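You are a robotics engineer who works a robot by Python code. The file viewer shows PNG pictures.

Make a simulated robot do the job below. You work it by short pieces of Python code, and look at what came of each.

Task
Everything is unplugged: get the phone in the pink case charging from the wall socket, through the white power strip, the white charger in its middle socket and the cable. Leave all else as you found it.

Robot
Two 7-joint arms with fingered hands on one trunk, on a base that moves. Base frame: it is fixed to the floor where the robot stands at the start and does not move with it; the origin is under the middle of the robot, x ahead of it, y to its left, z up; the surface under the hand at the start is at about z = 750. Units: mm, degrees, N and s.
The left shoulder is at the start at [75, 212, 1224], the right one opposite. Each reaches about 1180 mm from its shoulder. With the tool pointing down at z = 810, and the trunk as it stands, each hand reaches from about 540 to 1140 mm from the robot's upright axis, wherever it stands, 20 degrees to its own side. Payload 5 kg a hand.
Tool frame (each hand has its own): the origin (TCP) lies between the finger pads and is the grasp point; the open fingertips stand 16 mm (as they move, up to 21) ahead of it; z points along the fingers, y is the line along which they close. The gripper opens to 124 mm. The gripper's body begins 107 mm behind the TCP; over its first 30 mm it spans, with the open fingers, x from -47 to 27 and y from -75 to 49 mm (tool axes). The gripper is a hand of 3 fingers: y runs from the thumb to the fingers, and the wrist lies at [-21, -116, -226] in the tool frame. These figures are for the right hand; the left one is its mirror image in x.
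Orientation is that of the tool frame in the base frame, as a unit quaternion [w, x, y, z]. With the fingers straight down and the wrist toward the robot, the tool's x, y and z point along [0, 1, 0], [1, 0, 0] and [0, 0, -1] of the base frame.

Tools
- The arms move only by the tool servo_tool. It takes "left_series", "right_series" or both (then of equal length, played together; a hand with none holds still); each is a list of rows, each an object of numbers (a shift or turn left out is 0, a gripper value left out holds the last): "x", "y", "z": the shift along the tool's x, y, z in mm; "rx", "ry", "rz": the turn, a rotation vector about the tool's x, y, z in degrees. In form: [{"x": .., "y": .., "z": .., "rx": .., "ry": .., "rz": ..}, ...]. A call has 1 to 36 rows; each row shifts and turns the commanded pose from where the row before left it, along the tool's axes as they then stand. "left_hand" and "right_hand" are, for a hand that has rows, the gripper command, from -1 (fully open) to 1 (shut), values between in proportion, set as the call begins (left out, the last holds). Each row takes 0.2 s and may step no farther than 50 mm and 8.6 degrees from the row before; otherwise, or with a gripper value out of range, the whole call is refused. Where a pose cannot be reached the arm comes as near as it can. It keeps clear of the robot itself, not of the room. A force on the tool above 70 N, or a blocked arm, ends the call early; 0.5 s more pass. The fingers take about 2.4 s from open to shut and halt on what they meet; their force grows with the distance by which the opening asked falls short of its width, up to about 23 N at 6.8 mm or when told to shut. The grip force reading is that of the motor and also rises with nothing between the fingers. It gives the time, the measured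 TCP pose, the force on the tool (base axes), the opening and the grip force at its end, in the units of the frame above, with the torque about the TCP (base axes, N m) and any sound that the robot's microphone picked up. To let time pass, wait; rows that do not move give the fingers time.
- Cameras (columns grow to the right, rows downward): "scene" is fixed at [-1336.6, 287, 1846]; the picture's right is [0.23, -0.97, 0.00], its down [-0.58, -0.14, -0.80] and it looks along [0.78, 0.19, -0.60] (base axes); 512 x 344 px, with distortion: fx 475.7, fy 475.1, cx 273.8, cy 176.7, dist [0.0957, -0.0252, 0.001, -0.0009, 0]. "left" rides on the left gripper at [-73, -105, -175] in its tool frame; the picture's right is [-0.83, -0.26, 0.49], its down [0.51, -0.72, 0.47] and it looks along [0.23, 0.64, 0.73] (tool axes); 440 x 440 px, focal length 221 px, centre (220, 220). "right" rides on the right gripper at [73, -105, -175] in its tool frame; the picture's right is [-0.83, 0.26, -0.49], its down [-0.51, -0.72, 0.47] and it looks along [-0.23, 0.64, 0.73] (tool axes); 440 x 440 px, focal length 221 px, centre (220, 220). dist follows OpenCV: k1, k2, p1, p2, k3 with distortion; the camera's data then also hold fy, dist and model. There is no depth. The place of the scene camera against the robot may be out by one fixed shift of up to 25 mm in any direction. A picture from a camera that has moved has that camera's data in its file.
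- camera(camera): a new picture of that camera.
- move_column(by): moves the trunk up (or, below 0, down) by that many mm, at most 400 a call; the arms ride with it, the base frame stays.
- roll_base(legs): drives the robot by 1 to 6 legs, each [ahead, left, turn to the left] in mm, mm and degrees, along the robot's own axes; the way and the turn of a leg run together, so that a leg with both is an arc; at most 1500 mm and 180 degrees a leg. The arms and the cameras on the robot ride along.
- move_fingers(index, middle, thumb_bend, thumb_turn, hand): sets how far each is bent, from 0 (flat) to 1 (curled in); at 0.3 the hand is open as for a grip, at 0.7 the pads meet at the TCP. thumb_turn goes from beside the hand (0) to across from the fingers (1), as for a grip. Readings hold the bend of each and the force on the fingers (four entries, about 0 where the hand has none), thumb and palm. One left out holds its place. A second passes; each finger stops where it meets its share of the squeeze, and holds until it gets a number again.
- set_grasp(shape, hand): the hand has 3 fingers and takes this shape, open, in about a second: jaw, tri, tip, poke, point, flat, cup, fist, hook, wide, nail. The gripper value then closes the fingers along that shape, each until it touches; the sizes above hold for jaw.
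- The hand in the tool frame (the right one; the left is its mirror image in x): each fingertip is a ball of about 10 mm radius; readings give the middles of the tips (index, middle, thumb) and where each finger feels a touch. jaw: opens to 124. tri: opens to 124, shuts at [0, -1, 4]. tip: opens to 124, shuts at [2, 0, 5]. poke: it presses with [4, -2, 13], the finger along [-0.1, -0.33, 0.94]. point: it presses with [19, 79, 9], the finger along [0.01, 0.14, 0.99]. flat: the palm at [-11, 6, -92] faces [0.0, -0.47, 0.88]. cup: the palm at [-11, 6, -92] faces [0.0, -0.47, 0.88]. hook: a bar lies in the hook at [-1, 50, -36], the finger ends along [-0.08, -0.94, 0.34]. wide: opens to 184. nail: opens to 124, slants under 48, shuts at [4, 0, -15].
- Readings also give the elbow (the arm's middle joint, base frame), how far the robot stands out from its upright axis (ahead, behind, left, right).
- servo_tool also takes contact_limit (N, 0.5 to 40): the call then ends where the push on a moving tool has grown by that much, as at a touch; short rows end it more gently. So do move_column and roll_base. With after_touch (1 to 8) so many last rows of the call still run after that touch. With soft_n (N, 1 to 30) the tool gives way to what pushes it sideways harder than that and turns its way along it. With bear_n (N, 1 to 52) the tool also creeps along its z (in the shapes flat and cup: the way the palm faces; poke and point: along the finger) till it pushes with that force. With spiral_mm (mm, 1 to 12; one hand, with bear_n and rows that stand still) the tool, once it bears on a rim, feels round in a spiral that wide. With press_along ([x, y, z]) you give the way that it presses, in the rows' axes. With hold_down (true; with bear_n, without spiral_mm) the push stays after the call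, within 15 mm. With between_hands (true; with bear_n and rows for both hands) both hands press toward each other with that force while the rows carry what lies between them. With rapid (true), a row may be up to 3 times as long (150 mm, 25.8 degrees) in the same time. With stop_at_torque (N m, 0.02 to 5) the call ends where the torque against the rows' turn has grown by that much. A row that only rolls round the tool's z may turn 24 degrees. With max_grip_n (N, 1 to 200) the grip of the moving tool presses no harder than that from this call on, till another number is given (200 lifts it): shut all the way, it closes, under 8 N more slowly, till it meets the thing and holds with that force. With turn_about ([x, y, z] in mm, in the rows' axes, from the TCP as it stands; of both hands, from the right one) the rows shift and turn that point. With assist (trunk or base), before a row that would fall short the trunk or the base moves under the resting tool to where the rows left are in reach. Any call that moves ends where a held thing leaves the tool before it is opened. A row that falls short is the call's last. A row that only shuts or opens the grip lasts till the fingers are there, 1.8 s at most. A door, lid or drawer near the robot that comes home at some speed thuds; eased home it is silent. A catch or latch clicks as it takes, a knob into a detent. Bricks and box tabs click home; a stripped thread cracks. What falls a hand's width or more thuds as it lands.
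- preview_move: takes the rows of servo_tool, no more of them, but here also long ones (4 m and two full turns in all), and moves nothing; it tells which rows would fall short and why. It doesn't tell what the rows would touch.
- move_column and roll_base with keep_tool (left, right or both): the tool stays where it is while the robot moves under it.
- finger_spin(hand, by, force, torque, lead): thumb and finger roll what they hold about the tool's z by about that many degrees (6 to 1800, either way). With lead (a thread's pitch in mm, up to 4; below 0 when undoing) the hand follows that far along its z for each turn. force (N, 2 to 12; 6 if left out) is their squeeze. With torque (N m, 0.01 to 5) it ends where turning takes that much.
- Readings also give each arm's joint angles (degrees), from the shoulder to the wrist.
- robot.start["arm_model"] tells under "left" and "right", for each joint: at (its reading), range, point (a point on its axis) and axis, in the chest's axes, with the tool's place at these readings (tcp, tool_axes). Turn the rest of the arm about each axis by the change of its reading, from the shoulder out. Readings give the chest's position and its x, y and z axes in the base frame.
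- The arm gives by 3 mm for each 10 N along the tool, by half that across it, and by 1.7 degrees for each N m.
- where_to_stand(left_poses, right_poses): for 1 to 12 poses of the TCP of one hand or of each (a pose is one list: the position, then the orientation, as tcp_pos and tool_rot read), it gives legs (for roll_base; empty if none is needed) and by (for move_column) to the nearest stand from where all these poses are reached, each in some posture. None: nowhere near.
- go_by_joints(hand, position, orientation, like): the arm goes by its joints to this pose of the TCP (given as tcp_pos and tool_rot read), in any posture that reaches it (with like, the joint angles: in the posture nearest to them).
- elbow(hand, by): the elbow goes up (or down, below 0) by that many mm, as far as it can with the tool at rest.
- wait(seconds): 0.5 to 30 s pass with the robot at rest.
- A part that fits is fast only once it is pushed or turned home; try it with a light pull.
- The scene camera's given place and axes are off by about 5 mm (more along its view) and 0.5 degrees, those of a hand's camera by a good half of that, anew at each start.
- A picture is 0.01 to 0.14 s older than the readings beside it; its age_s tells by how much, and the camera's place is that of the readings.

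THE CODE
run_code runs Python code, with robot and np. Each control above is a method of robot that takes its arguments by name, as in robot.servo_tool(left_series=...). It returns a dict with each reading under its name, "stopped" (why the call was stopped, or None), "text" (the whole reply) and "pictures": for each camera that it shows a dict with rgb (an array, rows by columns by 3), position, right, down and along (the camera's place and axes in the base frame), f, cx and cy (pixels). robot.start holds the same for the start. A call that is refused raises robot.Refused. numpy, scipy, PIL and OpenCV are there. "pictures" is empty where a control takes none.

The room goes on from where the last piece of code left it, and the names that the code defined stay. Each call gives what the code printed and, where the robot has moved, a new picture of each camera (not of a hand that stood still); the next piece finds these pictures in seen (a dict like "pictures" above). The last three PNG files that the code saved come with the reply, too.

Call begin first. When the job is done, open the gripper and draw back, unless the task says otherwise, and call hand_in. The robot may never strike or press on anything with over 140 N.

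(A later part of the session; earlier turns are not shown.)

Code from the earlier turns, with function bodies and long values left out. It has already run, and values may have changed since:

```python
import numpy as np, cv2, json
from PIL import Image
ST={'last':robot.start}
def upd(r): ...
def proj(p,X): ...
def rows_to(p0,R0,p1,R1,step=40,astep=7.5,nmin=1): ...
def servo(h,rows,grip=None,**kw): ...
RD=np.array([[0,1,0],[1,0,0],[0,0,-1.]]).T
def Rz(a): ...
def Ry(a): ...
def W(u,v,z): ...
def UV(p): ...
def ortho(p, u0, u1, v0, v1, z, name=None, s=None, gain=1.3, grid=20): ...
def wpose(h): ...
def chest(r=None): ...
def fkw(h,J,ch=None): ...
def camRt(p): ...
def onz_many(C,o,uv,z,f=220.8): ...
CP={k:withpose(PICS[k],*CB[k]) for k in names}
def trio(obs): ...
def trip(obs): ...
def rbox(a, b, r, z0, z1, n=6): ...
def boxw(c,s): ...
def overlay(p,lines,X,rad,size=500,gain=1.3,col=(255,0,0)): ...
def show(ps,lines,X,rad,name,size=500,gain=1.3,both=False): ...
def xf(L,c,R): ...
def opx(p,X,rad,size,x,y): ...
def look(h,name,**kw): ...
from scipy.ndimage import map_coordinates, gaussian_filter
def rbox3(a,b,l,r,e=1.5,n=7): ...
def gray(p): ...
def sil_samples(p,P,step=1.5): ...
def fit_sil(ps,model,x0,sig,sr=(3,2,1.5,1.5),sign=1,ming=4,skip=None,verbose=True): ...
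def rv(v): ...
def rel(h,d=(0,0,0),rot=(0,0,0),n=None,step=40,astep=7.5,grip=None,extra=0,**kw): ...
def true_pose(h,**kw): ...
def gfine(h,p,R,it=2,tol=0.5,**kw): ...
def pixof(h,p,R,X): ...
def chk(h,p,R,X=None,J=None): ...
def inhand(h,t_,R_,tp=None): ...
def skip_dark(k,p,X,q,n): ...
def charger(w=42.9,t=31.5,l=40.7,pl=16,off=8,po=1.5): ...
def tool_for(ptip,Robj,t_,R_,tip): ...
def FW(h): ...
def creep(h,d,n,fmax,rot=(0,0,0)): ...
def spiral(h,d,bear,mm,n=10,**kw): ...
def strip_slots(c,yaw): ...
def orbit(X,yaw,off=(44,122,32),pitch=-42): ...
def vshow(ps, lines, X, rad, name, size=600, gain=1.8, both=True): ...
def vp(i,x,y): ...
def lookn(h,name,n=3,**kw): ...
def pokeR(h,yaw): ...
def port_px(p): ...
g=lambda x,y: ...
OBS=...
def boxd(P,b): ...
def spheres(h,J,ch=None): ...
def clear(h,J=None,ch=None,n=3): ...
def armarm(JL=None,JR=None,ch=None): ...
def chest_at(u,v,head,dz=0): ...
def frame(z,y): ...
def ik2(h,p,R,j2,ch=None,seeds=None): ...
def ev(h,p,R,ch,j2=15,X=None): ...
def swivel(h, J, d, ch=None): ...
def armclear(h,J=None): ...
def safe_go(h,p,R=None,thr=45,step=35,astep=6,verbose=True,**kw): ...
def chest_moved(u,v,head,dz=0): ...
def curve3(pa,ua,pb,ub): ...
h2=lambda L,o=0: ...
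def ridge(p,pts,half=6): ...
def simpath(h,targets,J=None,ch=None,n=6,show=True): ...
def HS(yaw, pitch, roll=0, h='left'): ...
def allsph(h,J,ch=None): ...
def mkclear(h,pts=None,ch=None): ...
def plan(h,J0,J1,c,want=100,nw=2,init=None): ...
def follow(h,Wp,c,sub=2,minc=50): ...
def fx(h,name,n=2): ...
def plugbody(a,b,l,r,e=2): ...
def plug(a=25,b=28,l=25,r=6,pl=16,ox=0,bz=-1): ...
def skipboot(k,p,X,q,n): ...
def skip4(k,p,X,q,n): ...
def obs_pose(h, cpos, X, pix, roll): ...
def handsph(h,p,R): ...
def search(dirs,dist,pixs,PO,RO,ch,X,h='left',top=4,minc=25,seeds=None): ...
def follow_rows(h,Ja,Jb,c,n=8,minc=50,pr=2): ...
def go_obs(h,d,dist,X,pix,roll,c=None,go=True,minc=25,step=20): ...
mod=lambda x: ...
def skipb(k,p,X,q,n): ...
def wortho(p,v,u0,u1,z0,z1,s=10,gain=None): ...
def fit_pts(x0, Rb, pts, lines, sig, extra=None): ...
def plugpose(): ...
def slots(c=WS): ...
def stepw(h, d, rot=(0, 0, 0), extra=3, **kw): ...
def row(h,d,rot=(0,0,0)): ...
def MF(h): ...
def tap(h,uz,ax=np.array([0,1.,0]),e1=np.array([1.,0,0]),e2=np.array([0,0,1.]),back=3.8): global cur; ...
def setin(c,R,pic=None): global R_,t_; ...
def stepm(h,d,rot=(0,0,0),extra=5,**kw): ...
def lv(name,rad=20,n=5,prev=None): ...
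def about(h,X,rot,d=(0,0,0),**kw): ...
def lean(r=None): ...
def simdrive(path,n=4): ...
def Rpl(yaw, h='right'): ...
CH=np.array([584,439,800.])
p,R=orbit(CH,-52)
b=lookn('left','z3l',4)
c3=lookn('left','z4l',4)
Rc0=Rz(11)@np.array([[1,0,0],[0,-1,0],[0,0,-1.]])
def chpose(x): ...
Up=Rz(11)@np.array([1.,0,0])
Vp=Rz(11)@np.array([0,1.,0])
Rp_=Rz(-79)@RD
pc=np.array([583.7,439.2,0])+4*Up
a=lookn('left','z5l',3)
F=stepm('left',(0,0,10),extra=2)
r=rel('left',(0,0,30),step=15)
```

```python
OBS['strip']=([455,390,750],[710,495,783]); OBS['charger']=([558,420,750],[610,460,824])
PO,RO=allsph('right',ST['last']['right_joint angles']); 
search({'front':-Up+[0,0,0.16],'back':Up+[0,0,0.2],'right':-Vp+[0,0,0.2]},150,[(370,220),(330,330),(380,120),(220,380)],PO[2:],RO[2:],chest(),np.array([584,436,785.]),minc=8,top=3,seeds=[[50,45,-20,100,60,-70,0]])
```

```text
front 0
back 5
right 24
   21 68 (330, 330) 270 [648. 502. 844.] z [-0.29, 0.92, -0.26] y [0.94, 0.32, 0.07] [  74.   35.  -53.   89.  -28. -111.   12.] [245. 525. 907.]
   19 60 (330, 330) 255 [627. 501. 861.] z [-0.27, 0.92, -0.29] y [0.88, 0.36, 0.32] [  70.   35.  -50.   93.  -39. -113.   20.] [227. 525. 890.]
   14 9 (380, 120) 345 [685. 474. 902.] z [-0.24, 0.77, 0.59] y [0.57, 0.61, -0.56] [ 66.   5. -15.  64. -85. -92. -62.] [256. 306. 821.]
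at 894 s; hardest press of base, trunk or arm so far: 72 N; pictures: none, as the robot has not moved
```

```python
pc=np.array([583.7,439.2,0])+4*Up-0.5*Vp; Rq=rv(6*Up)@Rp_
r=safe_go('left',pc+[0,0,848],Rq,thr=60,step=10,astep=3)
gfine('left',pc+[0,0,843],Rq)
F=stepm('left',[0,0,-2],extra=3)
for i in range(22):
    F=stepm('left',(np.clip(F[0]*0.15,-0.3,0.3) if F[2]>5 else 0,np.clip(F[1]*0.15,-0.3,0.3) if F[2]>5 else 0,-1.5),extra=3)
    if F[2]>12 or np.hypot(F[0],F[1])>6: break
a=lookn('left','z6l',3); r=ST['last']; print(r['left_fingertips'],r['left_finger forces'],r.get('left_touch'))
vshow([CP['z5l'],a],xf(charger(),(583.7,439.2,801.5),Rc0),CH+[0,0,10],45,'a.png',size=600,gain=None,both=False)
```

```text
left uvz [587.69 438.45 848.7 ] F [-0.02  0.22  0.4 ] M [-0.02, -0.0, 0.0] w 0.0 g 13.9 stop: None
    err [-0.03 -1.03  0.7 ] [-0.3  -0.32 -0.39] J [70.8, 51.0, -27.7, 90.4, 87.0, -90.9, -56.9] elbow [175.96 635.52 969.6 ]
    clear [(95, 'charger', 'hand'), (136, 'strip', 'hand'), (163, 'flap', 'elbow')] worst arm 164 arm-arm (299, 'upper', 'upper')
fine: left over [0.19, -0.12, 0.2] [0.07, 0.11, -0.18]
[587.41 439.41 840.1 ] F [-0.26 -0.    0.17] M [-0.01, -0.02, 0.04] 0.0  
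[587.66 439.52 839.3 ] F [ 0.19 -0.12  0.21] M [-0.02, 0.02, -0.02] 0.0  
[588.85 440.15 839.9 ] F [-0.1  -0.23  0.26] M [0.0, -0.02, 0.01] 0.0  
[588.82 440.05 839.7 ] F [-0.1   0.09  3.7 ] M [-0.03, 0.02, -0.02] 0.0  
[589.25 438.61 838.5 ] F [0.48 0.26 6.9 ] M [-0.06, 0.03, 0.01] 0.0  
[589.35 438.9  838.4 ] F [ 0.57 -0.5   9.41] M [-0.06, 0.03, 0.01] 0.0  
[589.47 438.64 838.3 ] F [ 0.59 -1.72 12.18] M [-0.09, 0.1, 0.01] 0.0  
reg n 280 med 0.13 d [-0.43, 0.63, 0.98, 0.21, 0.12, 0.01]
[[-12.3, 3.8, 3.5], [12.8, 3.8, 4.1], [0.2, -6.0, 1.8]] [21.3, 0.0, 0.0, 0.0, 0.0, 0.0] [[-6.9, 1.5, 10.4], None, None]
at 902 s; hardest press of base, trunk or arm so far: 72 N; pictures: scene, left, a.png
```

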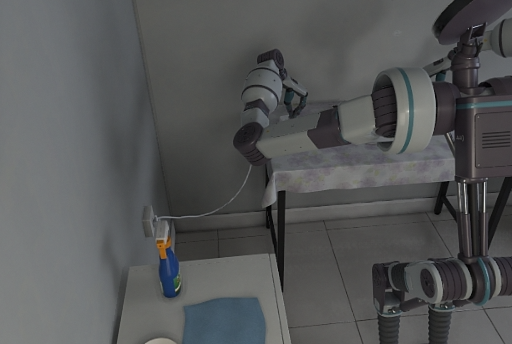

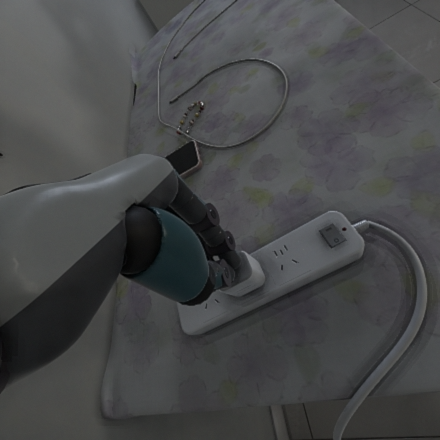

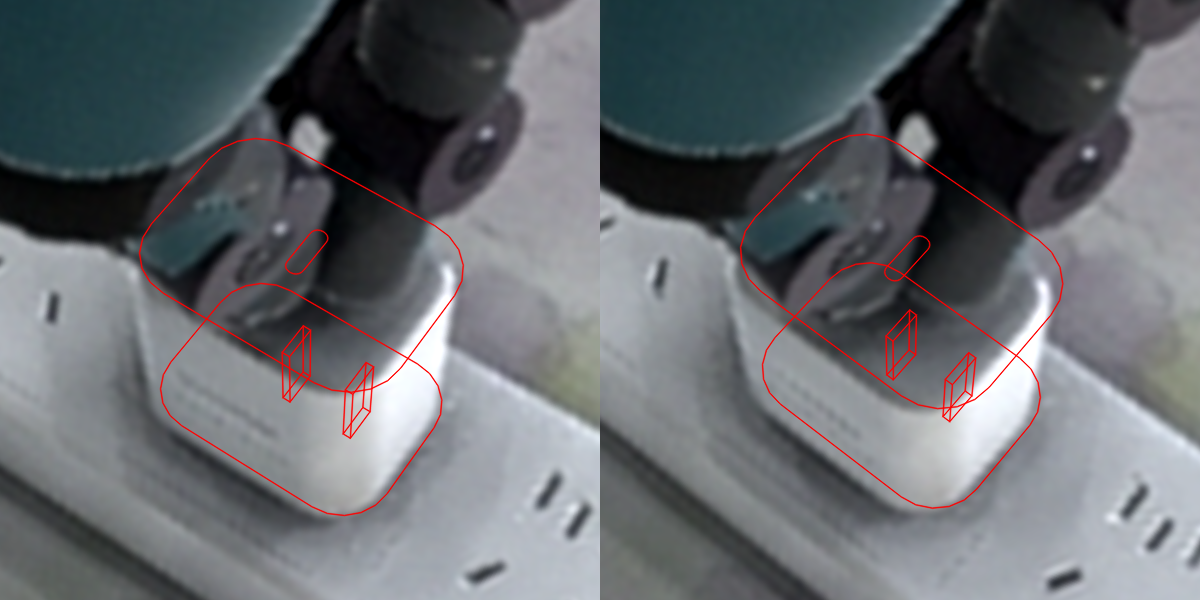

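```python
for i in range(14):
    F=stepm('left',(np.clip(F[0]*0.15,-0.3,0.3),np.clip(F[1]*0.15,-0.3,0.3),-1.5),extra=3)
    if F[2]>36 or np.hypot(F[0],F[1])>6: break
a=lookn('left','z7l',3); r=ST['last']; print(r['left_fingertips'],r['left_finger forces'],r.get('left_touch'))
F=stepm('left',(0,0,8),extra=2); F=stepm('left',(0,0,10),extra=2); r=rel('left',(0,0,35),step=15)
b=lookn('left','z8l',4)
vshow([CP['z6l'],a,b],xf(charger(),(583.7,439.2,801.5),Rc0),CH+[0,0,10],45,'a.png',size=500,gain=None,both=True)
```

```text
[589.64 438.25 838.1 ] F [ 0.03 -1.14 13.53] M [-0.1, 0.11, 0.01] 0.0  
[587.28 437.64 837.  ] F [ 0.9  -1.07 16.19] M [-0.1, 0.09, 0.03] 0.0  
[587.46 437.25 836.7 ] F [ 0.65 -0.78 19.52] M [-0.08, 0.09, 0.0] 0.0  
[588.92 439.16 836.3 ] F [ 0.91 -0.55 21.81] M [-0.07, 0.13, 0.02] 0.0  
[588.94 438.94 836.2 ] F [ 0.62 -0.55 23.25] M [-0.02, 0.17, -0.03] 0.0  
[588.96 438.72 836.  ] F [-0.18  0.21 27.07] M [0.02, 0.15, 0.0] 0.0  
[588.19 437.51 836.4 ] F [-0.02  0.16 29.26] M [0.11, 0.16, 0.02] 0.0  
[588.17 437.73 836.2 ] F [ 0.2  -0.92 32.44] M [0.06, 0.19, 0.06] 0.0  
[588.21 437.83 836.  ] F [ 0.06 -0.67 32.23] M [0.06, 0.18, -0.01] 0.0  
[588.02 437.04 836.1 ] F [-0.08 -0.18 36.33] M [0.17, 0.27, 0.03] 0.0  
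reg n 294 med 0.13 d [0.97, 0.08, 0.9, 0.09, -0.01, 0.03]
[[-11.7, -0.3, 2.4], [12.2, 2.8, 2.9], [1.0, -6.7, 1.8]] [35.8, 0.0, 0.0, 0.0, 47.3, 0.0] [[-6.2, 0.6, 9.2], None, [-1.9, -6.7, 10.2]]
[588.67 436.48 836.8 ] F [-0.21 -1.65 21.81] M [0.03, 0.11, 0.06] 0.0  
[589.48 437.25 837.8 ] F [-0.17 -0.67  6.11] M [-0.04, 0.07, 0.01] 0.0  
reg n 263 med 0.12 d [0.09, -0.28, 1.45, 0.27, 0.06, 0.01]
at 915 s; hardest press of base, trunk or arm so far: 72 N; pictures: scene, left, a.png
```

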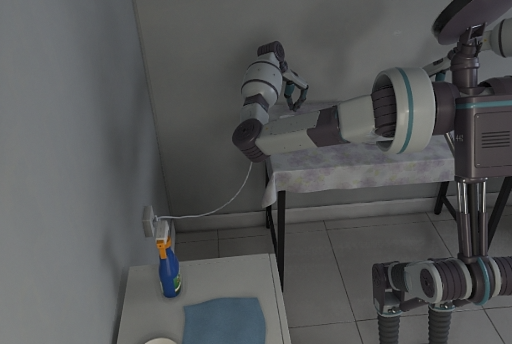

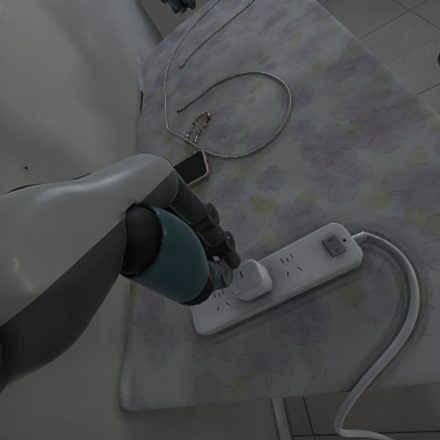

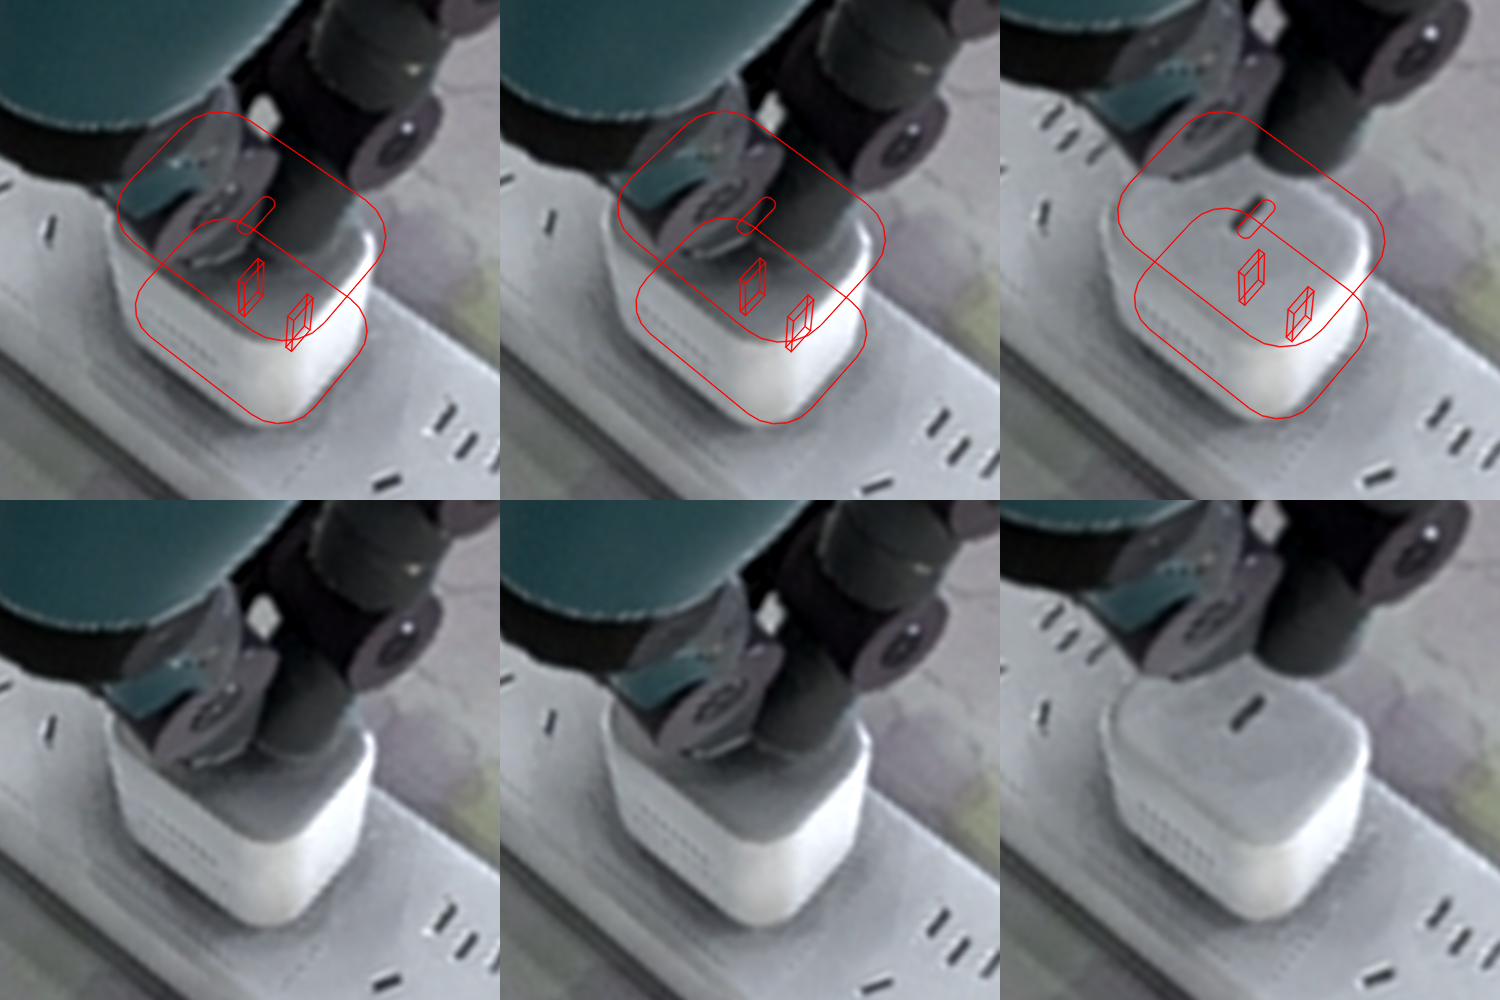

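```python
views=[CP['z8l']]
r=safe_go('left',(600,470,900),Rp_,thr=60,step=20,astep=5,verbose=False)
r=upd(robot.set_grasp(shape='fist',hand='left'))
for i,(p,R) in enumerate([((650,440,865),Rz(-79)@RD),((698,500,832),orbit(CH,-52)[1]),((640,520,850),Rz(-30)@Ry(-20)@RD),((590,530,850),Rz(0)@RD),((560,550,860),Rz(15)@Ry(-25)@RD)]):
    ok=safe_go('left',p,R,thr=55,step=20,astep=5,verbose=False); print(ok,clear('left'))
    if not ok: break
    views.append(lookn('left','c%d'%i,4))
print(lean())
vshow(views[:3],[],CH,36,'a.png',size=500,gain=None,both=False);vshow(views[3:],[],CH,36,'b.png',size=500,gain=None,both=False)
```

```text
True [(118, 'charger', 'hand'), (129, 'bwall', 'fore'), (152, 'strip', 'hand')]
reg n 261 med 0.13 d [0.2, 1.2, 0.54, 0.23, 0.28, -0.08]
True [(80, 'flap', 'fore'), (88, 'table', 'fore'), (102, 'charger', 'hand')]
reg n 118 med 0.17 d [0.83, 1.19, -0.01, 0.04, 0.17, -0.14]
True [(116, 'charger', 'hand'), (136, 'strip', 'hand'), (156, 'table', 'hand')]
reg n 197 med 0.11 d [-0.47, 1.45, 0.1, 0.07, 0.11, -0.04]
True [(116, 'charger', 'hand'), (141, 'strip', 'hand'), (166, 'table', 'hand')]
reg n 238 med 0.12 d [0.54, 0.07, 1.04, 0.04, 0.01, 0.04]
True [(87, 'cab', 'elbow'), (122, 'charger', 'hand'), (135, 'strip', 'hand')]
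reg n 111 med 0.11 d [0.05, 0.32, -0.44, 0.05, 0.05, -0.02]
['hardest press of base, trunk or arm so far: 72 N']
at 938 s; hardest press of base, trunk or arm so far: 72 N; pictures: scene, left, a.png, b.png
```

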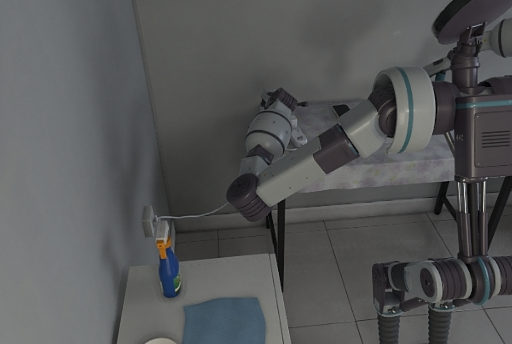

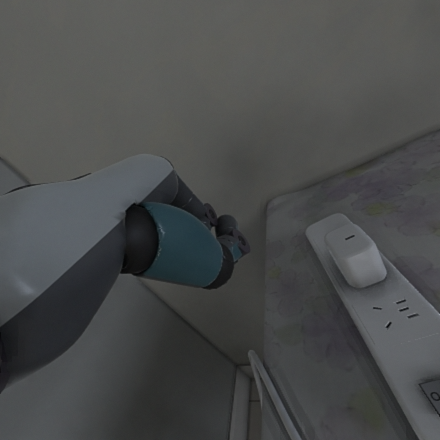

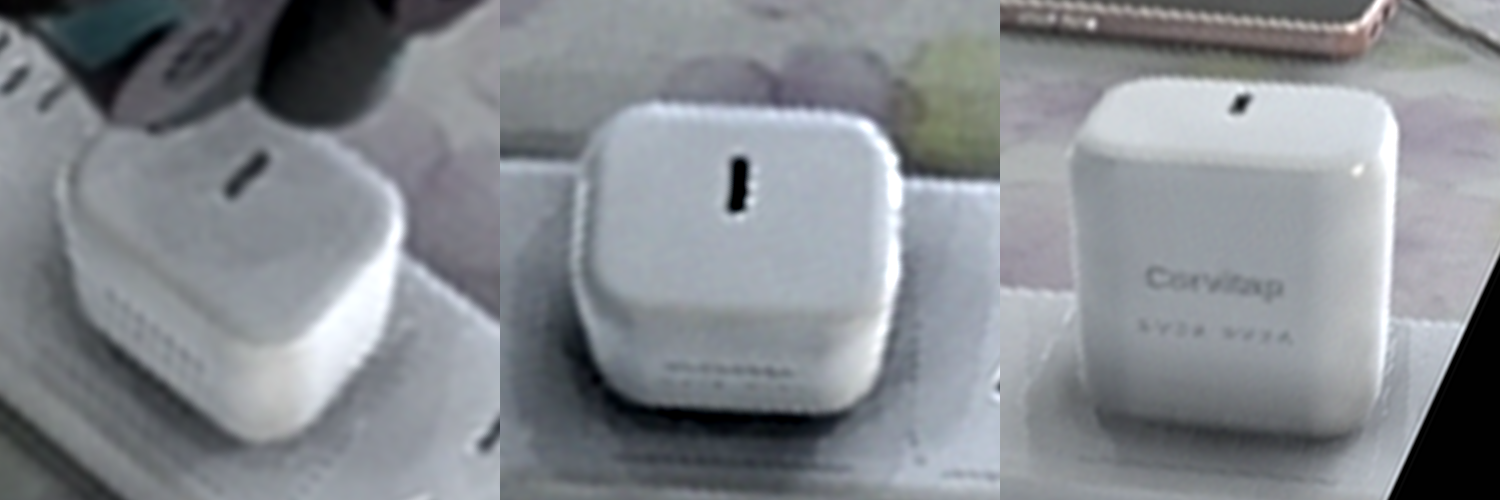

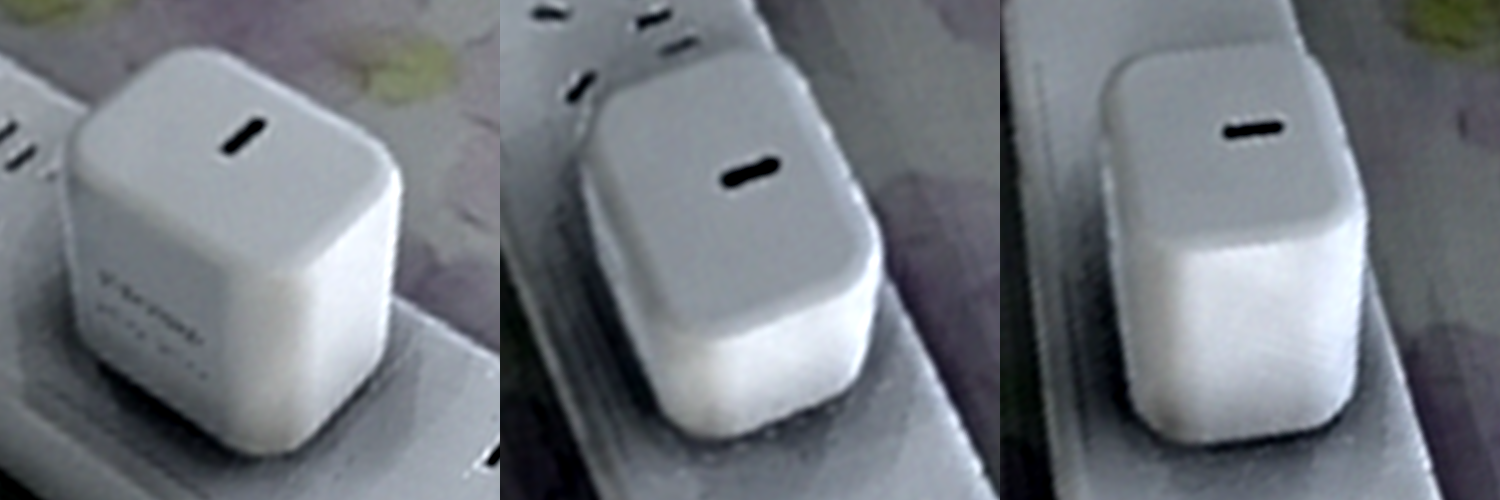

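```python
def blob(p,X,rad=7,frac=0.5):
    q=proj(p,W(*X)); g=gray(p); s=6
    xs=q[0]+np.arange(-rad*s,rad*s+1)/s; ys=q[1]+np.arange(-rad*s,rad*s+1)/s; Xg,Yg=np.meshgrid(xs,ys)
    I=map_coordinates(g,[Yg,Xg],order=3); bg=np.median(I); w=np.clip((bg-I)-frac*0.6*(bg-I.min()),0,None)
    from scipy.ndimage import label
    Lb,n=label(w>0); k=Lb.ravel()[I.argmin()]; w=w*(Lb==k)
    return (w*Xg).sum()/w.sum(),(w*Yg).sum()/w.sum(),Xg[w>0],Yg[w>0],w[w>0]
X=np.array([585.5,437.5,821.5])
obs=[(p,)+blob(p,X)[:2] for p in views]
PORT,e=trip(obs); print(PORT,np.round(e,2))
for p in views:
    cx,cy,xs,ys,w=blob(p,PORT); C,o=camRt(p); P=np.array([UV(x) for x in onz_many(C,o,np.c_[xs,ys],PORT[2])]); m=(P*w[:,None]).sum(0)/w.sum(); D=(P-m)[:,:2]; S=(D.T*w)@D/w.sum(); ev,V=np.linalg.eigh(S)
    print(m,np.sqrt(ev*12),np.degrees(np.arctan(-V[0,1]/V[1,1])))
def chm(x): return rbox3(42.9,31.5,40.7,8.6,2.0)@(rv(x[3:6])@Rc0).T+x[:3]
x=fit_sil(views[1:],chm,[584.5,439.2,801,0,0,0],[2,2,2,3,3,3],sign=0)
c_,Rc=chpose(x); print('top centre',c_+Rc@[0,0,-20.35],'blade root',c_+Rc@[0,8,20.35],'port in charger',Rc.T@(PORT-c_))
vshow(views[2:5],xf(charger(po=2.4),c_,Rc),CH,36,'a.png',size=500,gain=None,both=False)
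```

```text
[586.72 436.67 821.85] [8.1 1.8 0.7 1.7 2.2 2.1]
[591.72 428.36 821.85] [3.11 5.49] -89.43348955258699
[585.77 438.41 821.85] [1.84 6.84] 9.30418573621371
[585.76 438.06 821.85] [1.72 6.  ] 11.519629235177028
[585.72 438.67 821.85] [1.92 7.21] 10.848132897750215
[585.56 438.63 821.85] [1.95 7.38] 9.67073811238655
[585.69 438.69 821.85] [2.21 7.46] 11.235978131828002
n [104, 160, 126, 95, 110] med px 0.2 [584.78, 442.13, 801.47, 1.89, 0.19, 0.42]
top centre [584.85 441.46 821.81] blade root [586.29 434.96 780.87] port in charger [  0.89   5.06 -20.55]
at 938 s; hardest press of base, trunk or arm so far: 72 N; pictures: a.png
```

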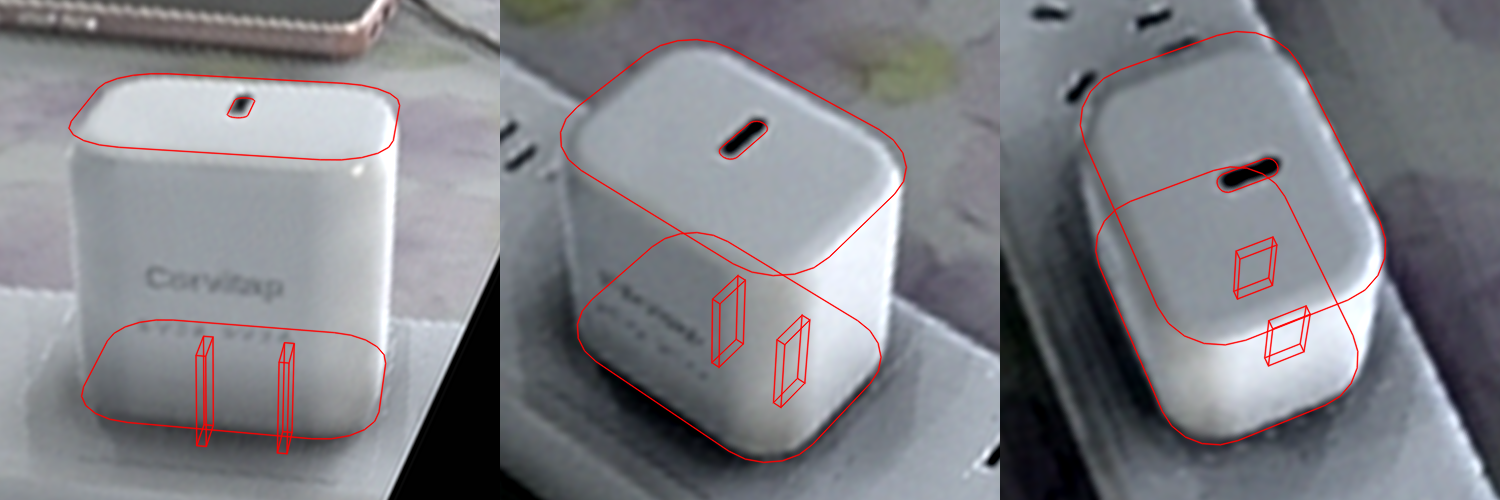

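```python
PORT,e=trip(obs[1:]); print(PORT,np.round(e,2))
ims=[ortho(p,440,720,380,520,780,s=3.5,gain=2.0,grid=20) for p in views[1:]]
Image.fromarray(np.hstack(ims[:3])).save('a.png'); Image.fromarray(np.hstack(ims[3:])).save('b.png')
```

```text
[585.61 438.63 821.99] [0.2 0.1 0.1 0.1 0.1]
at 938 s; hardest press of base, trunk or arm so far: 72 N; pictures: a.png, b.png
```

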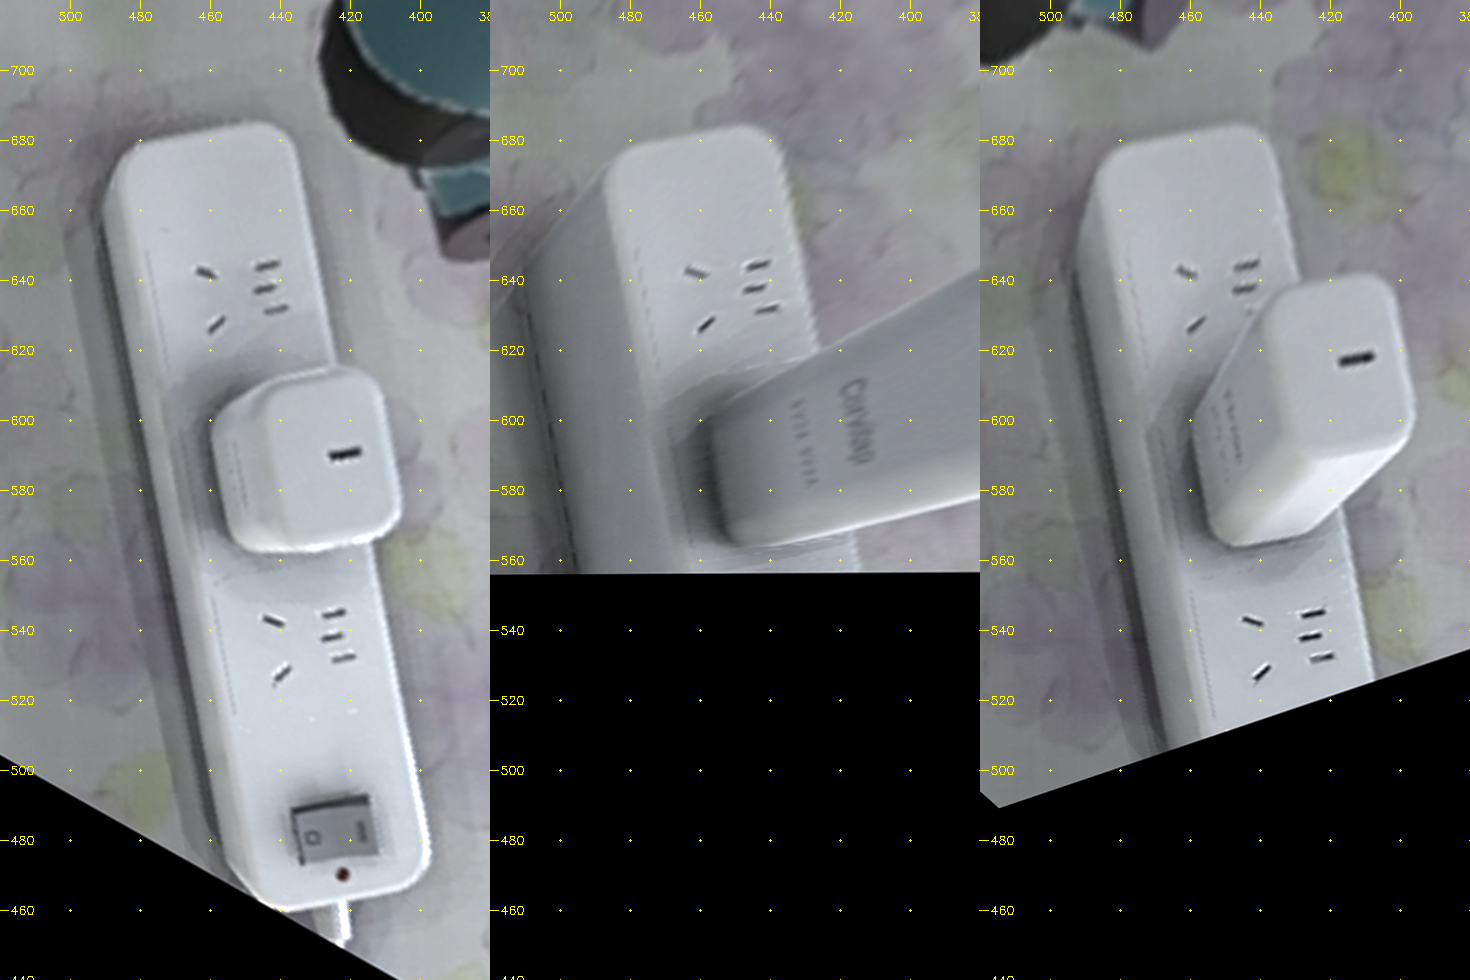

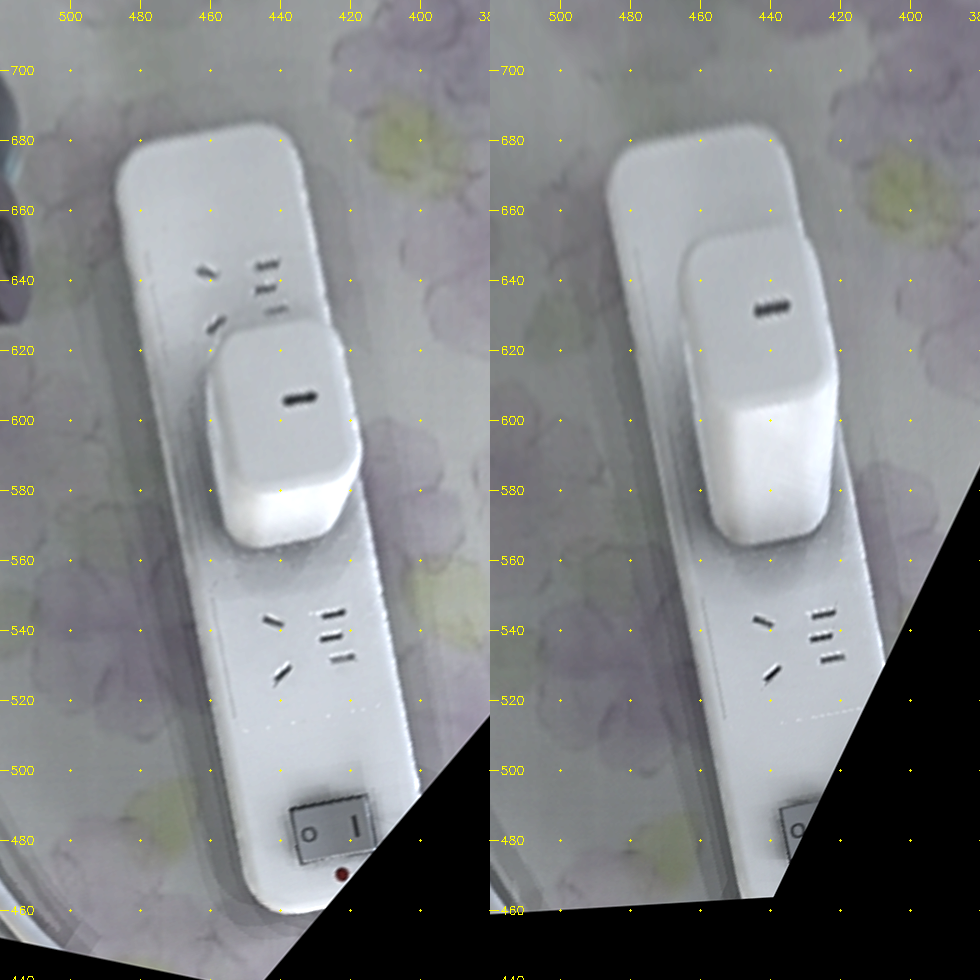

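```python
ok=safe_go('left',(560,500,950),RD,thr=55,step=25,astep=5)
J=np.array(ST['last']['right_joint angles']); c=mkclear('right')
for j6 in (36,20,0,-20,-36):
    K=J.copy(); K[5]=j6; p,R,pt=fkw('right',K); print(j6,p.round(),R[:,2].round(2),int(c(K).min()),c(K).argmin())
def Rtilt(yaw,t=45):
    y=Rz(yaw)@np.array([1.,0,0]); z=Rz(yaw)@np.array([0,np.sin(np.radians(t)),-np.cos(np.radians(t))]); return np.c_[np.cross(y,z),y,z]
for nm,p,R in (('ins',(585,439,838),Rtilt(11)),('hand',(520,100,860),Rtilt(0)),('hand2',(520,100,860),Rtilt(40)),('A',(680,-47,745),Rpl(0))):
    for sd in ([90,30,-80,80,90,-60,0],[90,30,-80,80,-90,60,160],[90,30,-80,80,90,50,0]):
        Jx,e,a=ik2('right',p,R,30,seeds=(sd,)); print(nm,Jx.round(),round(e,1),round(a,1),fkw('right',Jx)[2][3].round(),clear('right',Jx,n=2))
```

```text
left uvz [561.32 500.96 950.2 ] F [ 0.63 -0.02 -0.4 ] M [0.04, -0.0, 0.01] w 0.0 g 0.1 stop: None
    err [1.32 0.96 0.2 ] [0.15 0.38 0.12] J [56.6, 63.5, -12.3, 115.2, 55.8, -81.6, 28.0] elbow [  77.43  696.49 1011.7 ]
    clear [(200, 'charger', 'hand'), (236, 'strip', 'hand'), (238, 'cab', 'elbow')] worst arm 120 arm-arm (299, 'upper', 'upper')
36 [ 559. -122.  896.] [-0. -0. -1.] 114 0
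20 [614. -91. 928.] [ 0.2   0.15 -0.97] 145 0
0 [675. -70. 988.] [ 0.46  0.3  -0.84] 128 6
-20 [ 721.  -69. 1063.] [ 0.69  0.39 -0.62] 86 6
-36 [ 742.  -84. 1129.] [ 0.83  0.4  -0.4 ] 66 6
ins [100.   8. -90.  88.  34. -40. 103.] 0.2 0.0 [ 400. -184. 1021.] [(68, 'charger', 'hand'), (89, 'strip', 'hand')]
ins [100.   8. -90.  88.  34. -40. 103.] 0.2 0.0 [ 400. -184. 1021.] [(68, 'charger', 'hand'), (89, 'strip', 'hand')]
ins [ 142.  -14. -146.   88.  163.   23.   37.] 1.6 1.2 [ 391.  -10. 1325.] [(68, 'charger', 'hand'), (89, 'strip', 'hand')]
hand [ 53.  30. -34. 124.  35. -65.  67.] 0.0 0.0 [ 141. -371.  807.] [(77, 'table', 'fore'), (286, 'bwall', 'hand')]
hand [ 139.   35. -139.  124.   -5.  -34.  171.] 0.1 0.0 [ 345. -406. 1292.] [(135, 'table', 'hand'), (286, 'bwall', 'hand')]
hand [ 143.   31. -146.  124.  163.   35.    6.] 2.9 2.2 [ 353. -379. 1319.] [(130, 'table', 'hand'), (285, 'bwall', 'hand')]
hand2 [ 65.  30. -36. 104.  82. -69.  19.] 0.0 0.0 [ 218. -370.  856.] [(60, 'table', 'elbow'), (224, 'bwall', 'hand')]
hand2 [ 141.   30. -144.  104.   36.   20.  110.] 0.0 0.0 [ 361. -370. 1312.] [(135, 'table', 'hand'), (224, 'bwall', 'hand')]
hand2 [ 74.  38. -50. 104.  89. -57.  20.] 0.1 0.0 [ 242. -421.  919.] [(104, 'table', 'elbow'), (224, 'bwall', 'hand')]
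A [ 83.  30. -51.  73.  87. -77. -61.] 0.0 0.0 [ 307. -364.  947.] [(63, 'table', 'hand'), (78, 'bwall', 'fore')]
A [ 83.  30. -51.  74. -93.  77. 119.] 0.0 0.0 [ 307. -364.  947.] [(63, 'table', 'hand'), (78, 'bwall', 'fore')]
A [ 125.   30. -129.   74.  -28.   42.   97.] 0.0 0.0 [ 382. -364. 1203.] [(63, 'table', 'hand'), (78, 'bwall', 'fore')]
at 941 s; hardest press of base, trunk or arm so far: 72 N; pictures: scene, left
```

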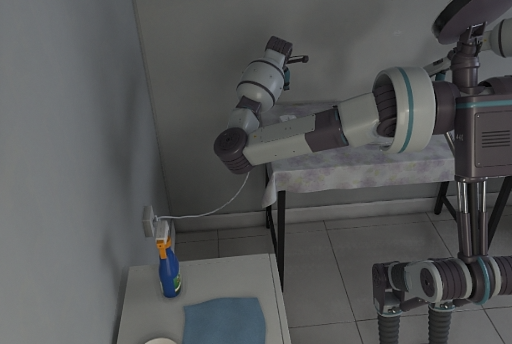

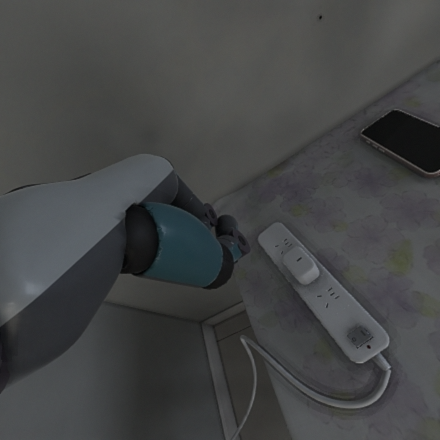

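```python
ok=safe_go('right',(440,-130,930),None,thr=70,step=25)
c=mkclear('right')
def jstep(h,dJ,c,minc=70):
    J=np.array(ST['last'][h+'_joint angles']); p0,R0,_=fkw(h,J); K=J+dJ
    if c(K)[:-1].min()<minc: print('too near',c(K)); return None
    p1,R1,_=fkw(h,K); r=servo(h,rows_to(p0,R0,p1,R1,35,6)); J=np.array(r[h+'_joint angles'])
    print(J.round(),wpose(h)[0].round(),UV(r[h+'_elbow']).round(),int(c(J)[:-1].min()),r['stopped'] or ''); return None if r['stopped'] else J
for i in range(9):
    J=jstep('right',np.array([0,0,0,0,0,-10,0.]),c)
    if J is None or J[5]<-24: break
print(lean())
```

```text
right uvz [ 441.34 -129.78  930.5 ] F [ 0.28 -0.1   0.3 ] M [-0.02, 0.05, 0.01] w 0.1 g 23.0 stop: None
    err [1.34 0.22 0.5 ] [0. 0. 0.] J [147.0, 67.8, -124.8, 126.6, -75.1, 40.4, 158.4] elbow [ 152.53 -579.62 1263.4 ]
    clear [(248, 'table', 'hand'), (347, 'bwall', 'hand'), (549, 'strip', 'hand')] worst arm 287 arm-arm (299, 'upper', 'upper')
[ 145.   68. -122.  127.  -76.   32.  160.] [ 469. -102.  953.] [ 151. -584. 1256.] 171 
[ 143.   68. -120.  127.  -77.   22.  160.] [492. -75. 979.] [ 150. -583. 1247.] 196 
[ 144.   68. -120.  127.  -78.   12.  161.] [ 516.  -57. 1010.] [ 150. -584. 1248.] 231 
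[ 139.   69. -116.  126.  -75.    4.  157.] [ 535.  -44. 1048.] [ 152. -583. 1238.] 258 
[ 137.   69. -114.  126.  -70.   -6.  152.] [ 553.  -37. 1089.] [ 147. -580. 1232.] 250 
[ 134.   70. -111.  126.  -69.  -15.  150.] [ 568.  -39. 1129.] [ 149. -586. 1224.] 236 
[ 134.   70. -109.  126.  -69.  -24.  150.] [ 582.  -48. 1172.] [ 147. -587. 1223.] 224 
[ 132.   70. -108.  126.  -69.  -34.  150.] [ 592.  -64. 1213.] [ 147. -587. 1220.] 215 
['hardest press of base, trunk or arm so far: 72 N']
at 951 s; hardest press of base, trunk or arm so far: 72 N; pictures: scene, right
```

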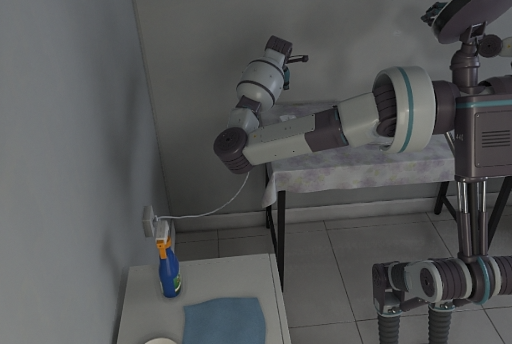

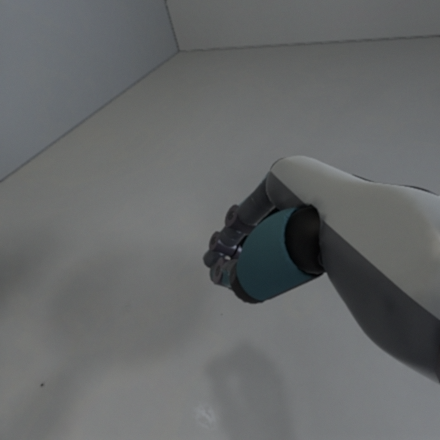

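```python
Jt,e,a=ik2('right',(560,-90,920),Rpl(-15),42,seeds=([95,40,-60,100,95,-75,-40],)); print(Jt.round(),e,a,fkw('right',Jt)[2][3])
WpR=plan('right',ST['last']['right_joint angles'],Jt,c,want=120,nw=2)
```

```text
[ 76.  42. -34. 107.  82. -86. -28.] 9.325900124115762e-05 3.6714920623848776e-05 [ 236.68 -454.1   953.63]
[ 132.   70. -108.  126.  -69.  -34.  150.] [ 592.  -65. 1213.] elb [ 148. -587. 1220.] 215 6
[ 126.   67. -102.  126.  -56.  -38.  135.] [ 619.  -65. 1208.] elb [ 170. -577. 1206.] 189 6
[121.  65. -97. 126. -43. -42. 120.] [ 645.  -68. 1190.] elb [ 189. -567. 1189.] 164 6
[115.  62. -92. 125. -30. -46. 105.] [ 666.  -71. 1157.] elb [ 207. -556. 1168.] 144 6
[110.  60. -86. 125. -17. -51.  90.] [ 677.  -73. 1112.] elb [ 222. -544. 1144.] 132 6
[105.  57. -80. 124.  -5. -55.  76.] [ 688.  -85. 1077.] elb [ 233. -533. 1122.] 120 6
[101.  55. -74. 122.   8. -59.  61.] [ 687.  -92. 1036.] elb [ 241. -521. 1098.] 119 6
[ 96.  53. -68. 121.  21. -63.  46.] [674. -93. 994.] elb [ 247. -509. 1073.] 131 6
[ 91.  50. -62. 119.  33. -68.  31.] [649. -87. 956.] elb [ 249. -497. 1046.] 153 6
[ 87.  48. -55. 116.  45. -72.  16.] [633. -93. 936.] elb [ 250. -486. 1023.] 145 0
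[ 84.  46. -48. 113.  57. -77.   1.] [610. -93. 922.] elb [ 248. -476. 1000.] 132 0
[ 80.  44. -41. 110.  70. -81. -13.] [585. -92. 917.] elb [ 244. -465.  977.] 127 0
[ 76.  42. -34. 107.  82. -86. -28.] [560. -90. 920.] elb [ 237. -454.  954.] 130 0
at 951 s; hardest press of base, trunk or arm so far: 72 N; pictures: none, as the robot has not moved
```

```python
ok=follow('right',WpR,c,sub=2,minc=70); print(ok,lean())
if ok:
    r=upd(robot.set_grasp(shape='nail',hand='right')); print(r['right_fingertips'],r['right_width'])
    va=[]
    for i,(p,R) in enumerate([((640,-20,830),Rpl(-30)),((660,0,800),Rpl(0))]):
        ok=safe_go('right',p,R,thr=60,step=25,astep=5); va.append(lookn('right','ea%d'%i,4))
    Image.fromarray(np.hstack([ortho(p,630,715,-80,-10,753,s=9,gain=1.4,grid=10) for p in va])).save('a.png')
```

```text
[ 124.   65. -101.  126.  -44.  -43.  123.] dev 4.0 [ 645.  -66. 1190.] [ 190. -565. 1199.] 163 6 None
[106.  60. -82. 125. -17. -50.  88.] dev 4.0 [ 675.  -74. 1113.] [ 220. -543. 1134.] 133 6 None
[ 97.  54. -70. 122.   8. -59.  58.] dev 4.0 [ 687.  -91. 1041.] [ 239. -517. 1083.] 120 6 None
[ 90.  50. -60. 120.  33. -69.  30.] dev 2.0 [648. -87. 960.] [ 247. -495. 1037.] 154 6 None
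[ 83.  46. -47. 114.  57. -77.   1.] dev 1.0 [610. -93. 923.] [ 243. -475. 1001.] 132 0 None
[ 76.  42. -34. 108.  82. -85. -28.] dev 0.0 [559. -90. 921.] [ 237. -458.  956.] 131 0 None
True ['hardest press of base, trunk or arm so far: 72 N']
[[1.2, 68.8, 3.8], [-13.6, -4.7, -56.3], [-0.3, -69.0, 3.4]] 116.2
right uvz [639.35 -20.23 831.1 ] F [ 0.15 -0.16 -0.4 ] M [0.02, -0.01, 0.01] w 118.9 g 0.1 stop: None
    err [-0.65 -0.23  1.1 ] [0.4  0.32 0.31] J [75.3, 32.3, -40.2, 96.9, 65.5, -76.2, -18.5] elbow [ 267.39 -385.8   918.6 ]
    clear [(95, 'table', 'elbow'), (151, 'bwall', 'hand'), (410, 'strip', 'hand')] worst arm 96 arm-arm (299, 'upper', 'upper')
reg n 232 med 0.09 d [0.13, 0.78, -0.24, 0.02, 0.05, 0.15]
right uvz [658.14  -0.12 799.1 ] F [-0.31  0.33  0.  ] M [0.03, -0.01, -0.01] w 118.9 g 0.0 stop: None
    err [-1.86 -0.12 -0.9 ] [-0.04 -0.23  0.11] J [80.8, 26.2, -43.8, 80.8, 79.6, -83.2, -53.5] elbow [ 307.46 -337.44  930.7 ]
    clear [(99, 'bwall', 'fore'), (107, 'table', 'elbow'), (378, 'strip', 'hand')] worst arm 96 arm-arm (299, 'upper', 'upper')
reg n 256 med 0.1 d [-0.12, 0.25, -0.78, -0.06, 0.03, 0.11]
at 970 s; hardest press of base, trunk or arm so far: 72 N; pictures: scene, right, a.png
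```

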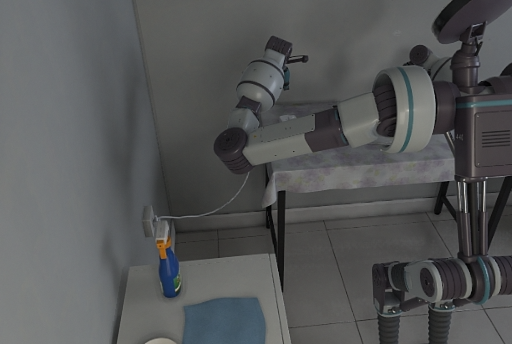

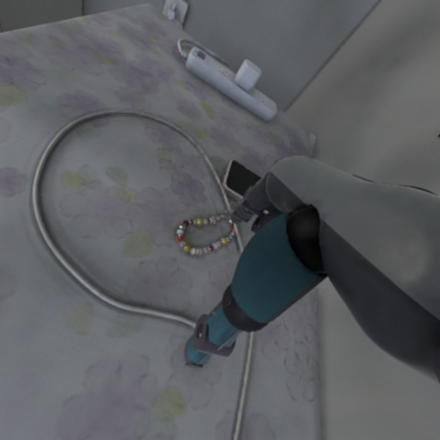

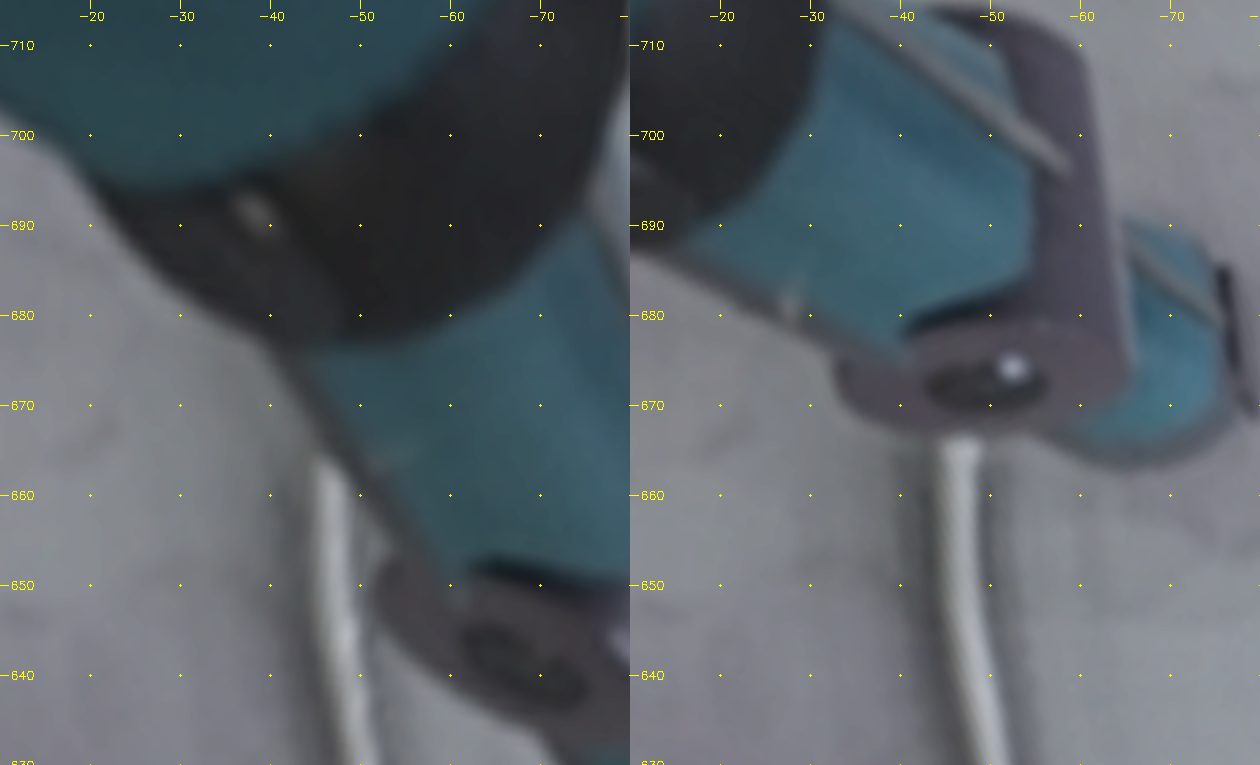

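```python
r=servo('right',[{}]*10,0.6); print(r['right_fingertips'],r['right_width'])
va=[]
for i,(p,R) in enumerate([((690,35,785),Rpl(0)),((715,-10,790),Rpl(-35))]):
    ok=safe_go('right',p,R,thr=50,step=20,astep=5); va.append(lookn('right','ea%d'%i,5))
Image.fromarray(np.hstack([ortho(p,645,710,-75,-20,753,s=11,gain=1.4,grid=10) for p in va])).save('a.png')
print(pixof('right',*wpose('right'),(680,-47,753)))
```

```text
[[5.3, 21.6, -13.9], [-13.5, -3.9, -56.1], [2.9, -24.4, -15.9]] 25.4
right uvz [691.07  36.5  785.8 ] F [0.03 0.09 0.3 ] M [-0.01, -0.02, -0.01] w 25.4 g 0.0 stop: None
    err [1.07 1.5  0.8 ] [-0.15 -0.21  0.11] J [83.4, 20.7, -45.2, 72.4, 77.9, -81.9, -56.0] elbow [ 331.62 -292.86  937.3 ]
    clear [(67, 'bwall', 'fore'), (103, 'table', 'hand'), (339, 'strip', 'hand')] worst arm 67 arm-arm (299, 'upper', 'upper')
reg n 265 med 0.13 d [-0.1, -0.42, 0.02, 0.02, 0.07, -0.0]
right uvz [715.74 -10.76 789.  ] F [-1.    0.48  0.3 ] M [-0.0, 0.02, -0.01] w 25.4 g 0.1 stop: None
    err [ 0.74 -0.76 -1.  ] [ 0.26  0.25 -0.35] J [78.0, 26.2, -41.4, 83.0, 61.0, -71.3, -20.8] elbow [ 295.07 -337.2   911.4 ]
    clear [(75, 'bwall', 'hand'), (91, 'table', 'elbow'), (389, 'strip', 'hand')] worst arm 73 arm-arm (299, 'upper', 'upper')
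reg n 157 med 0.15 d [0.06, 0.68, 0.22, 0.11, -0.01, 0.22]
(array([184., 320., 229.]), array([593.6 , -54.27, 964.98]))
at 982 s; hardest press of base, trunk or arm so far: 72 N; pictures: scene, right, a.png
```

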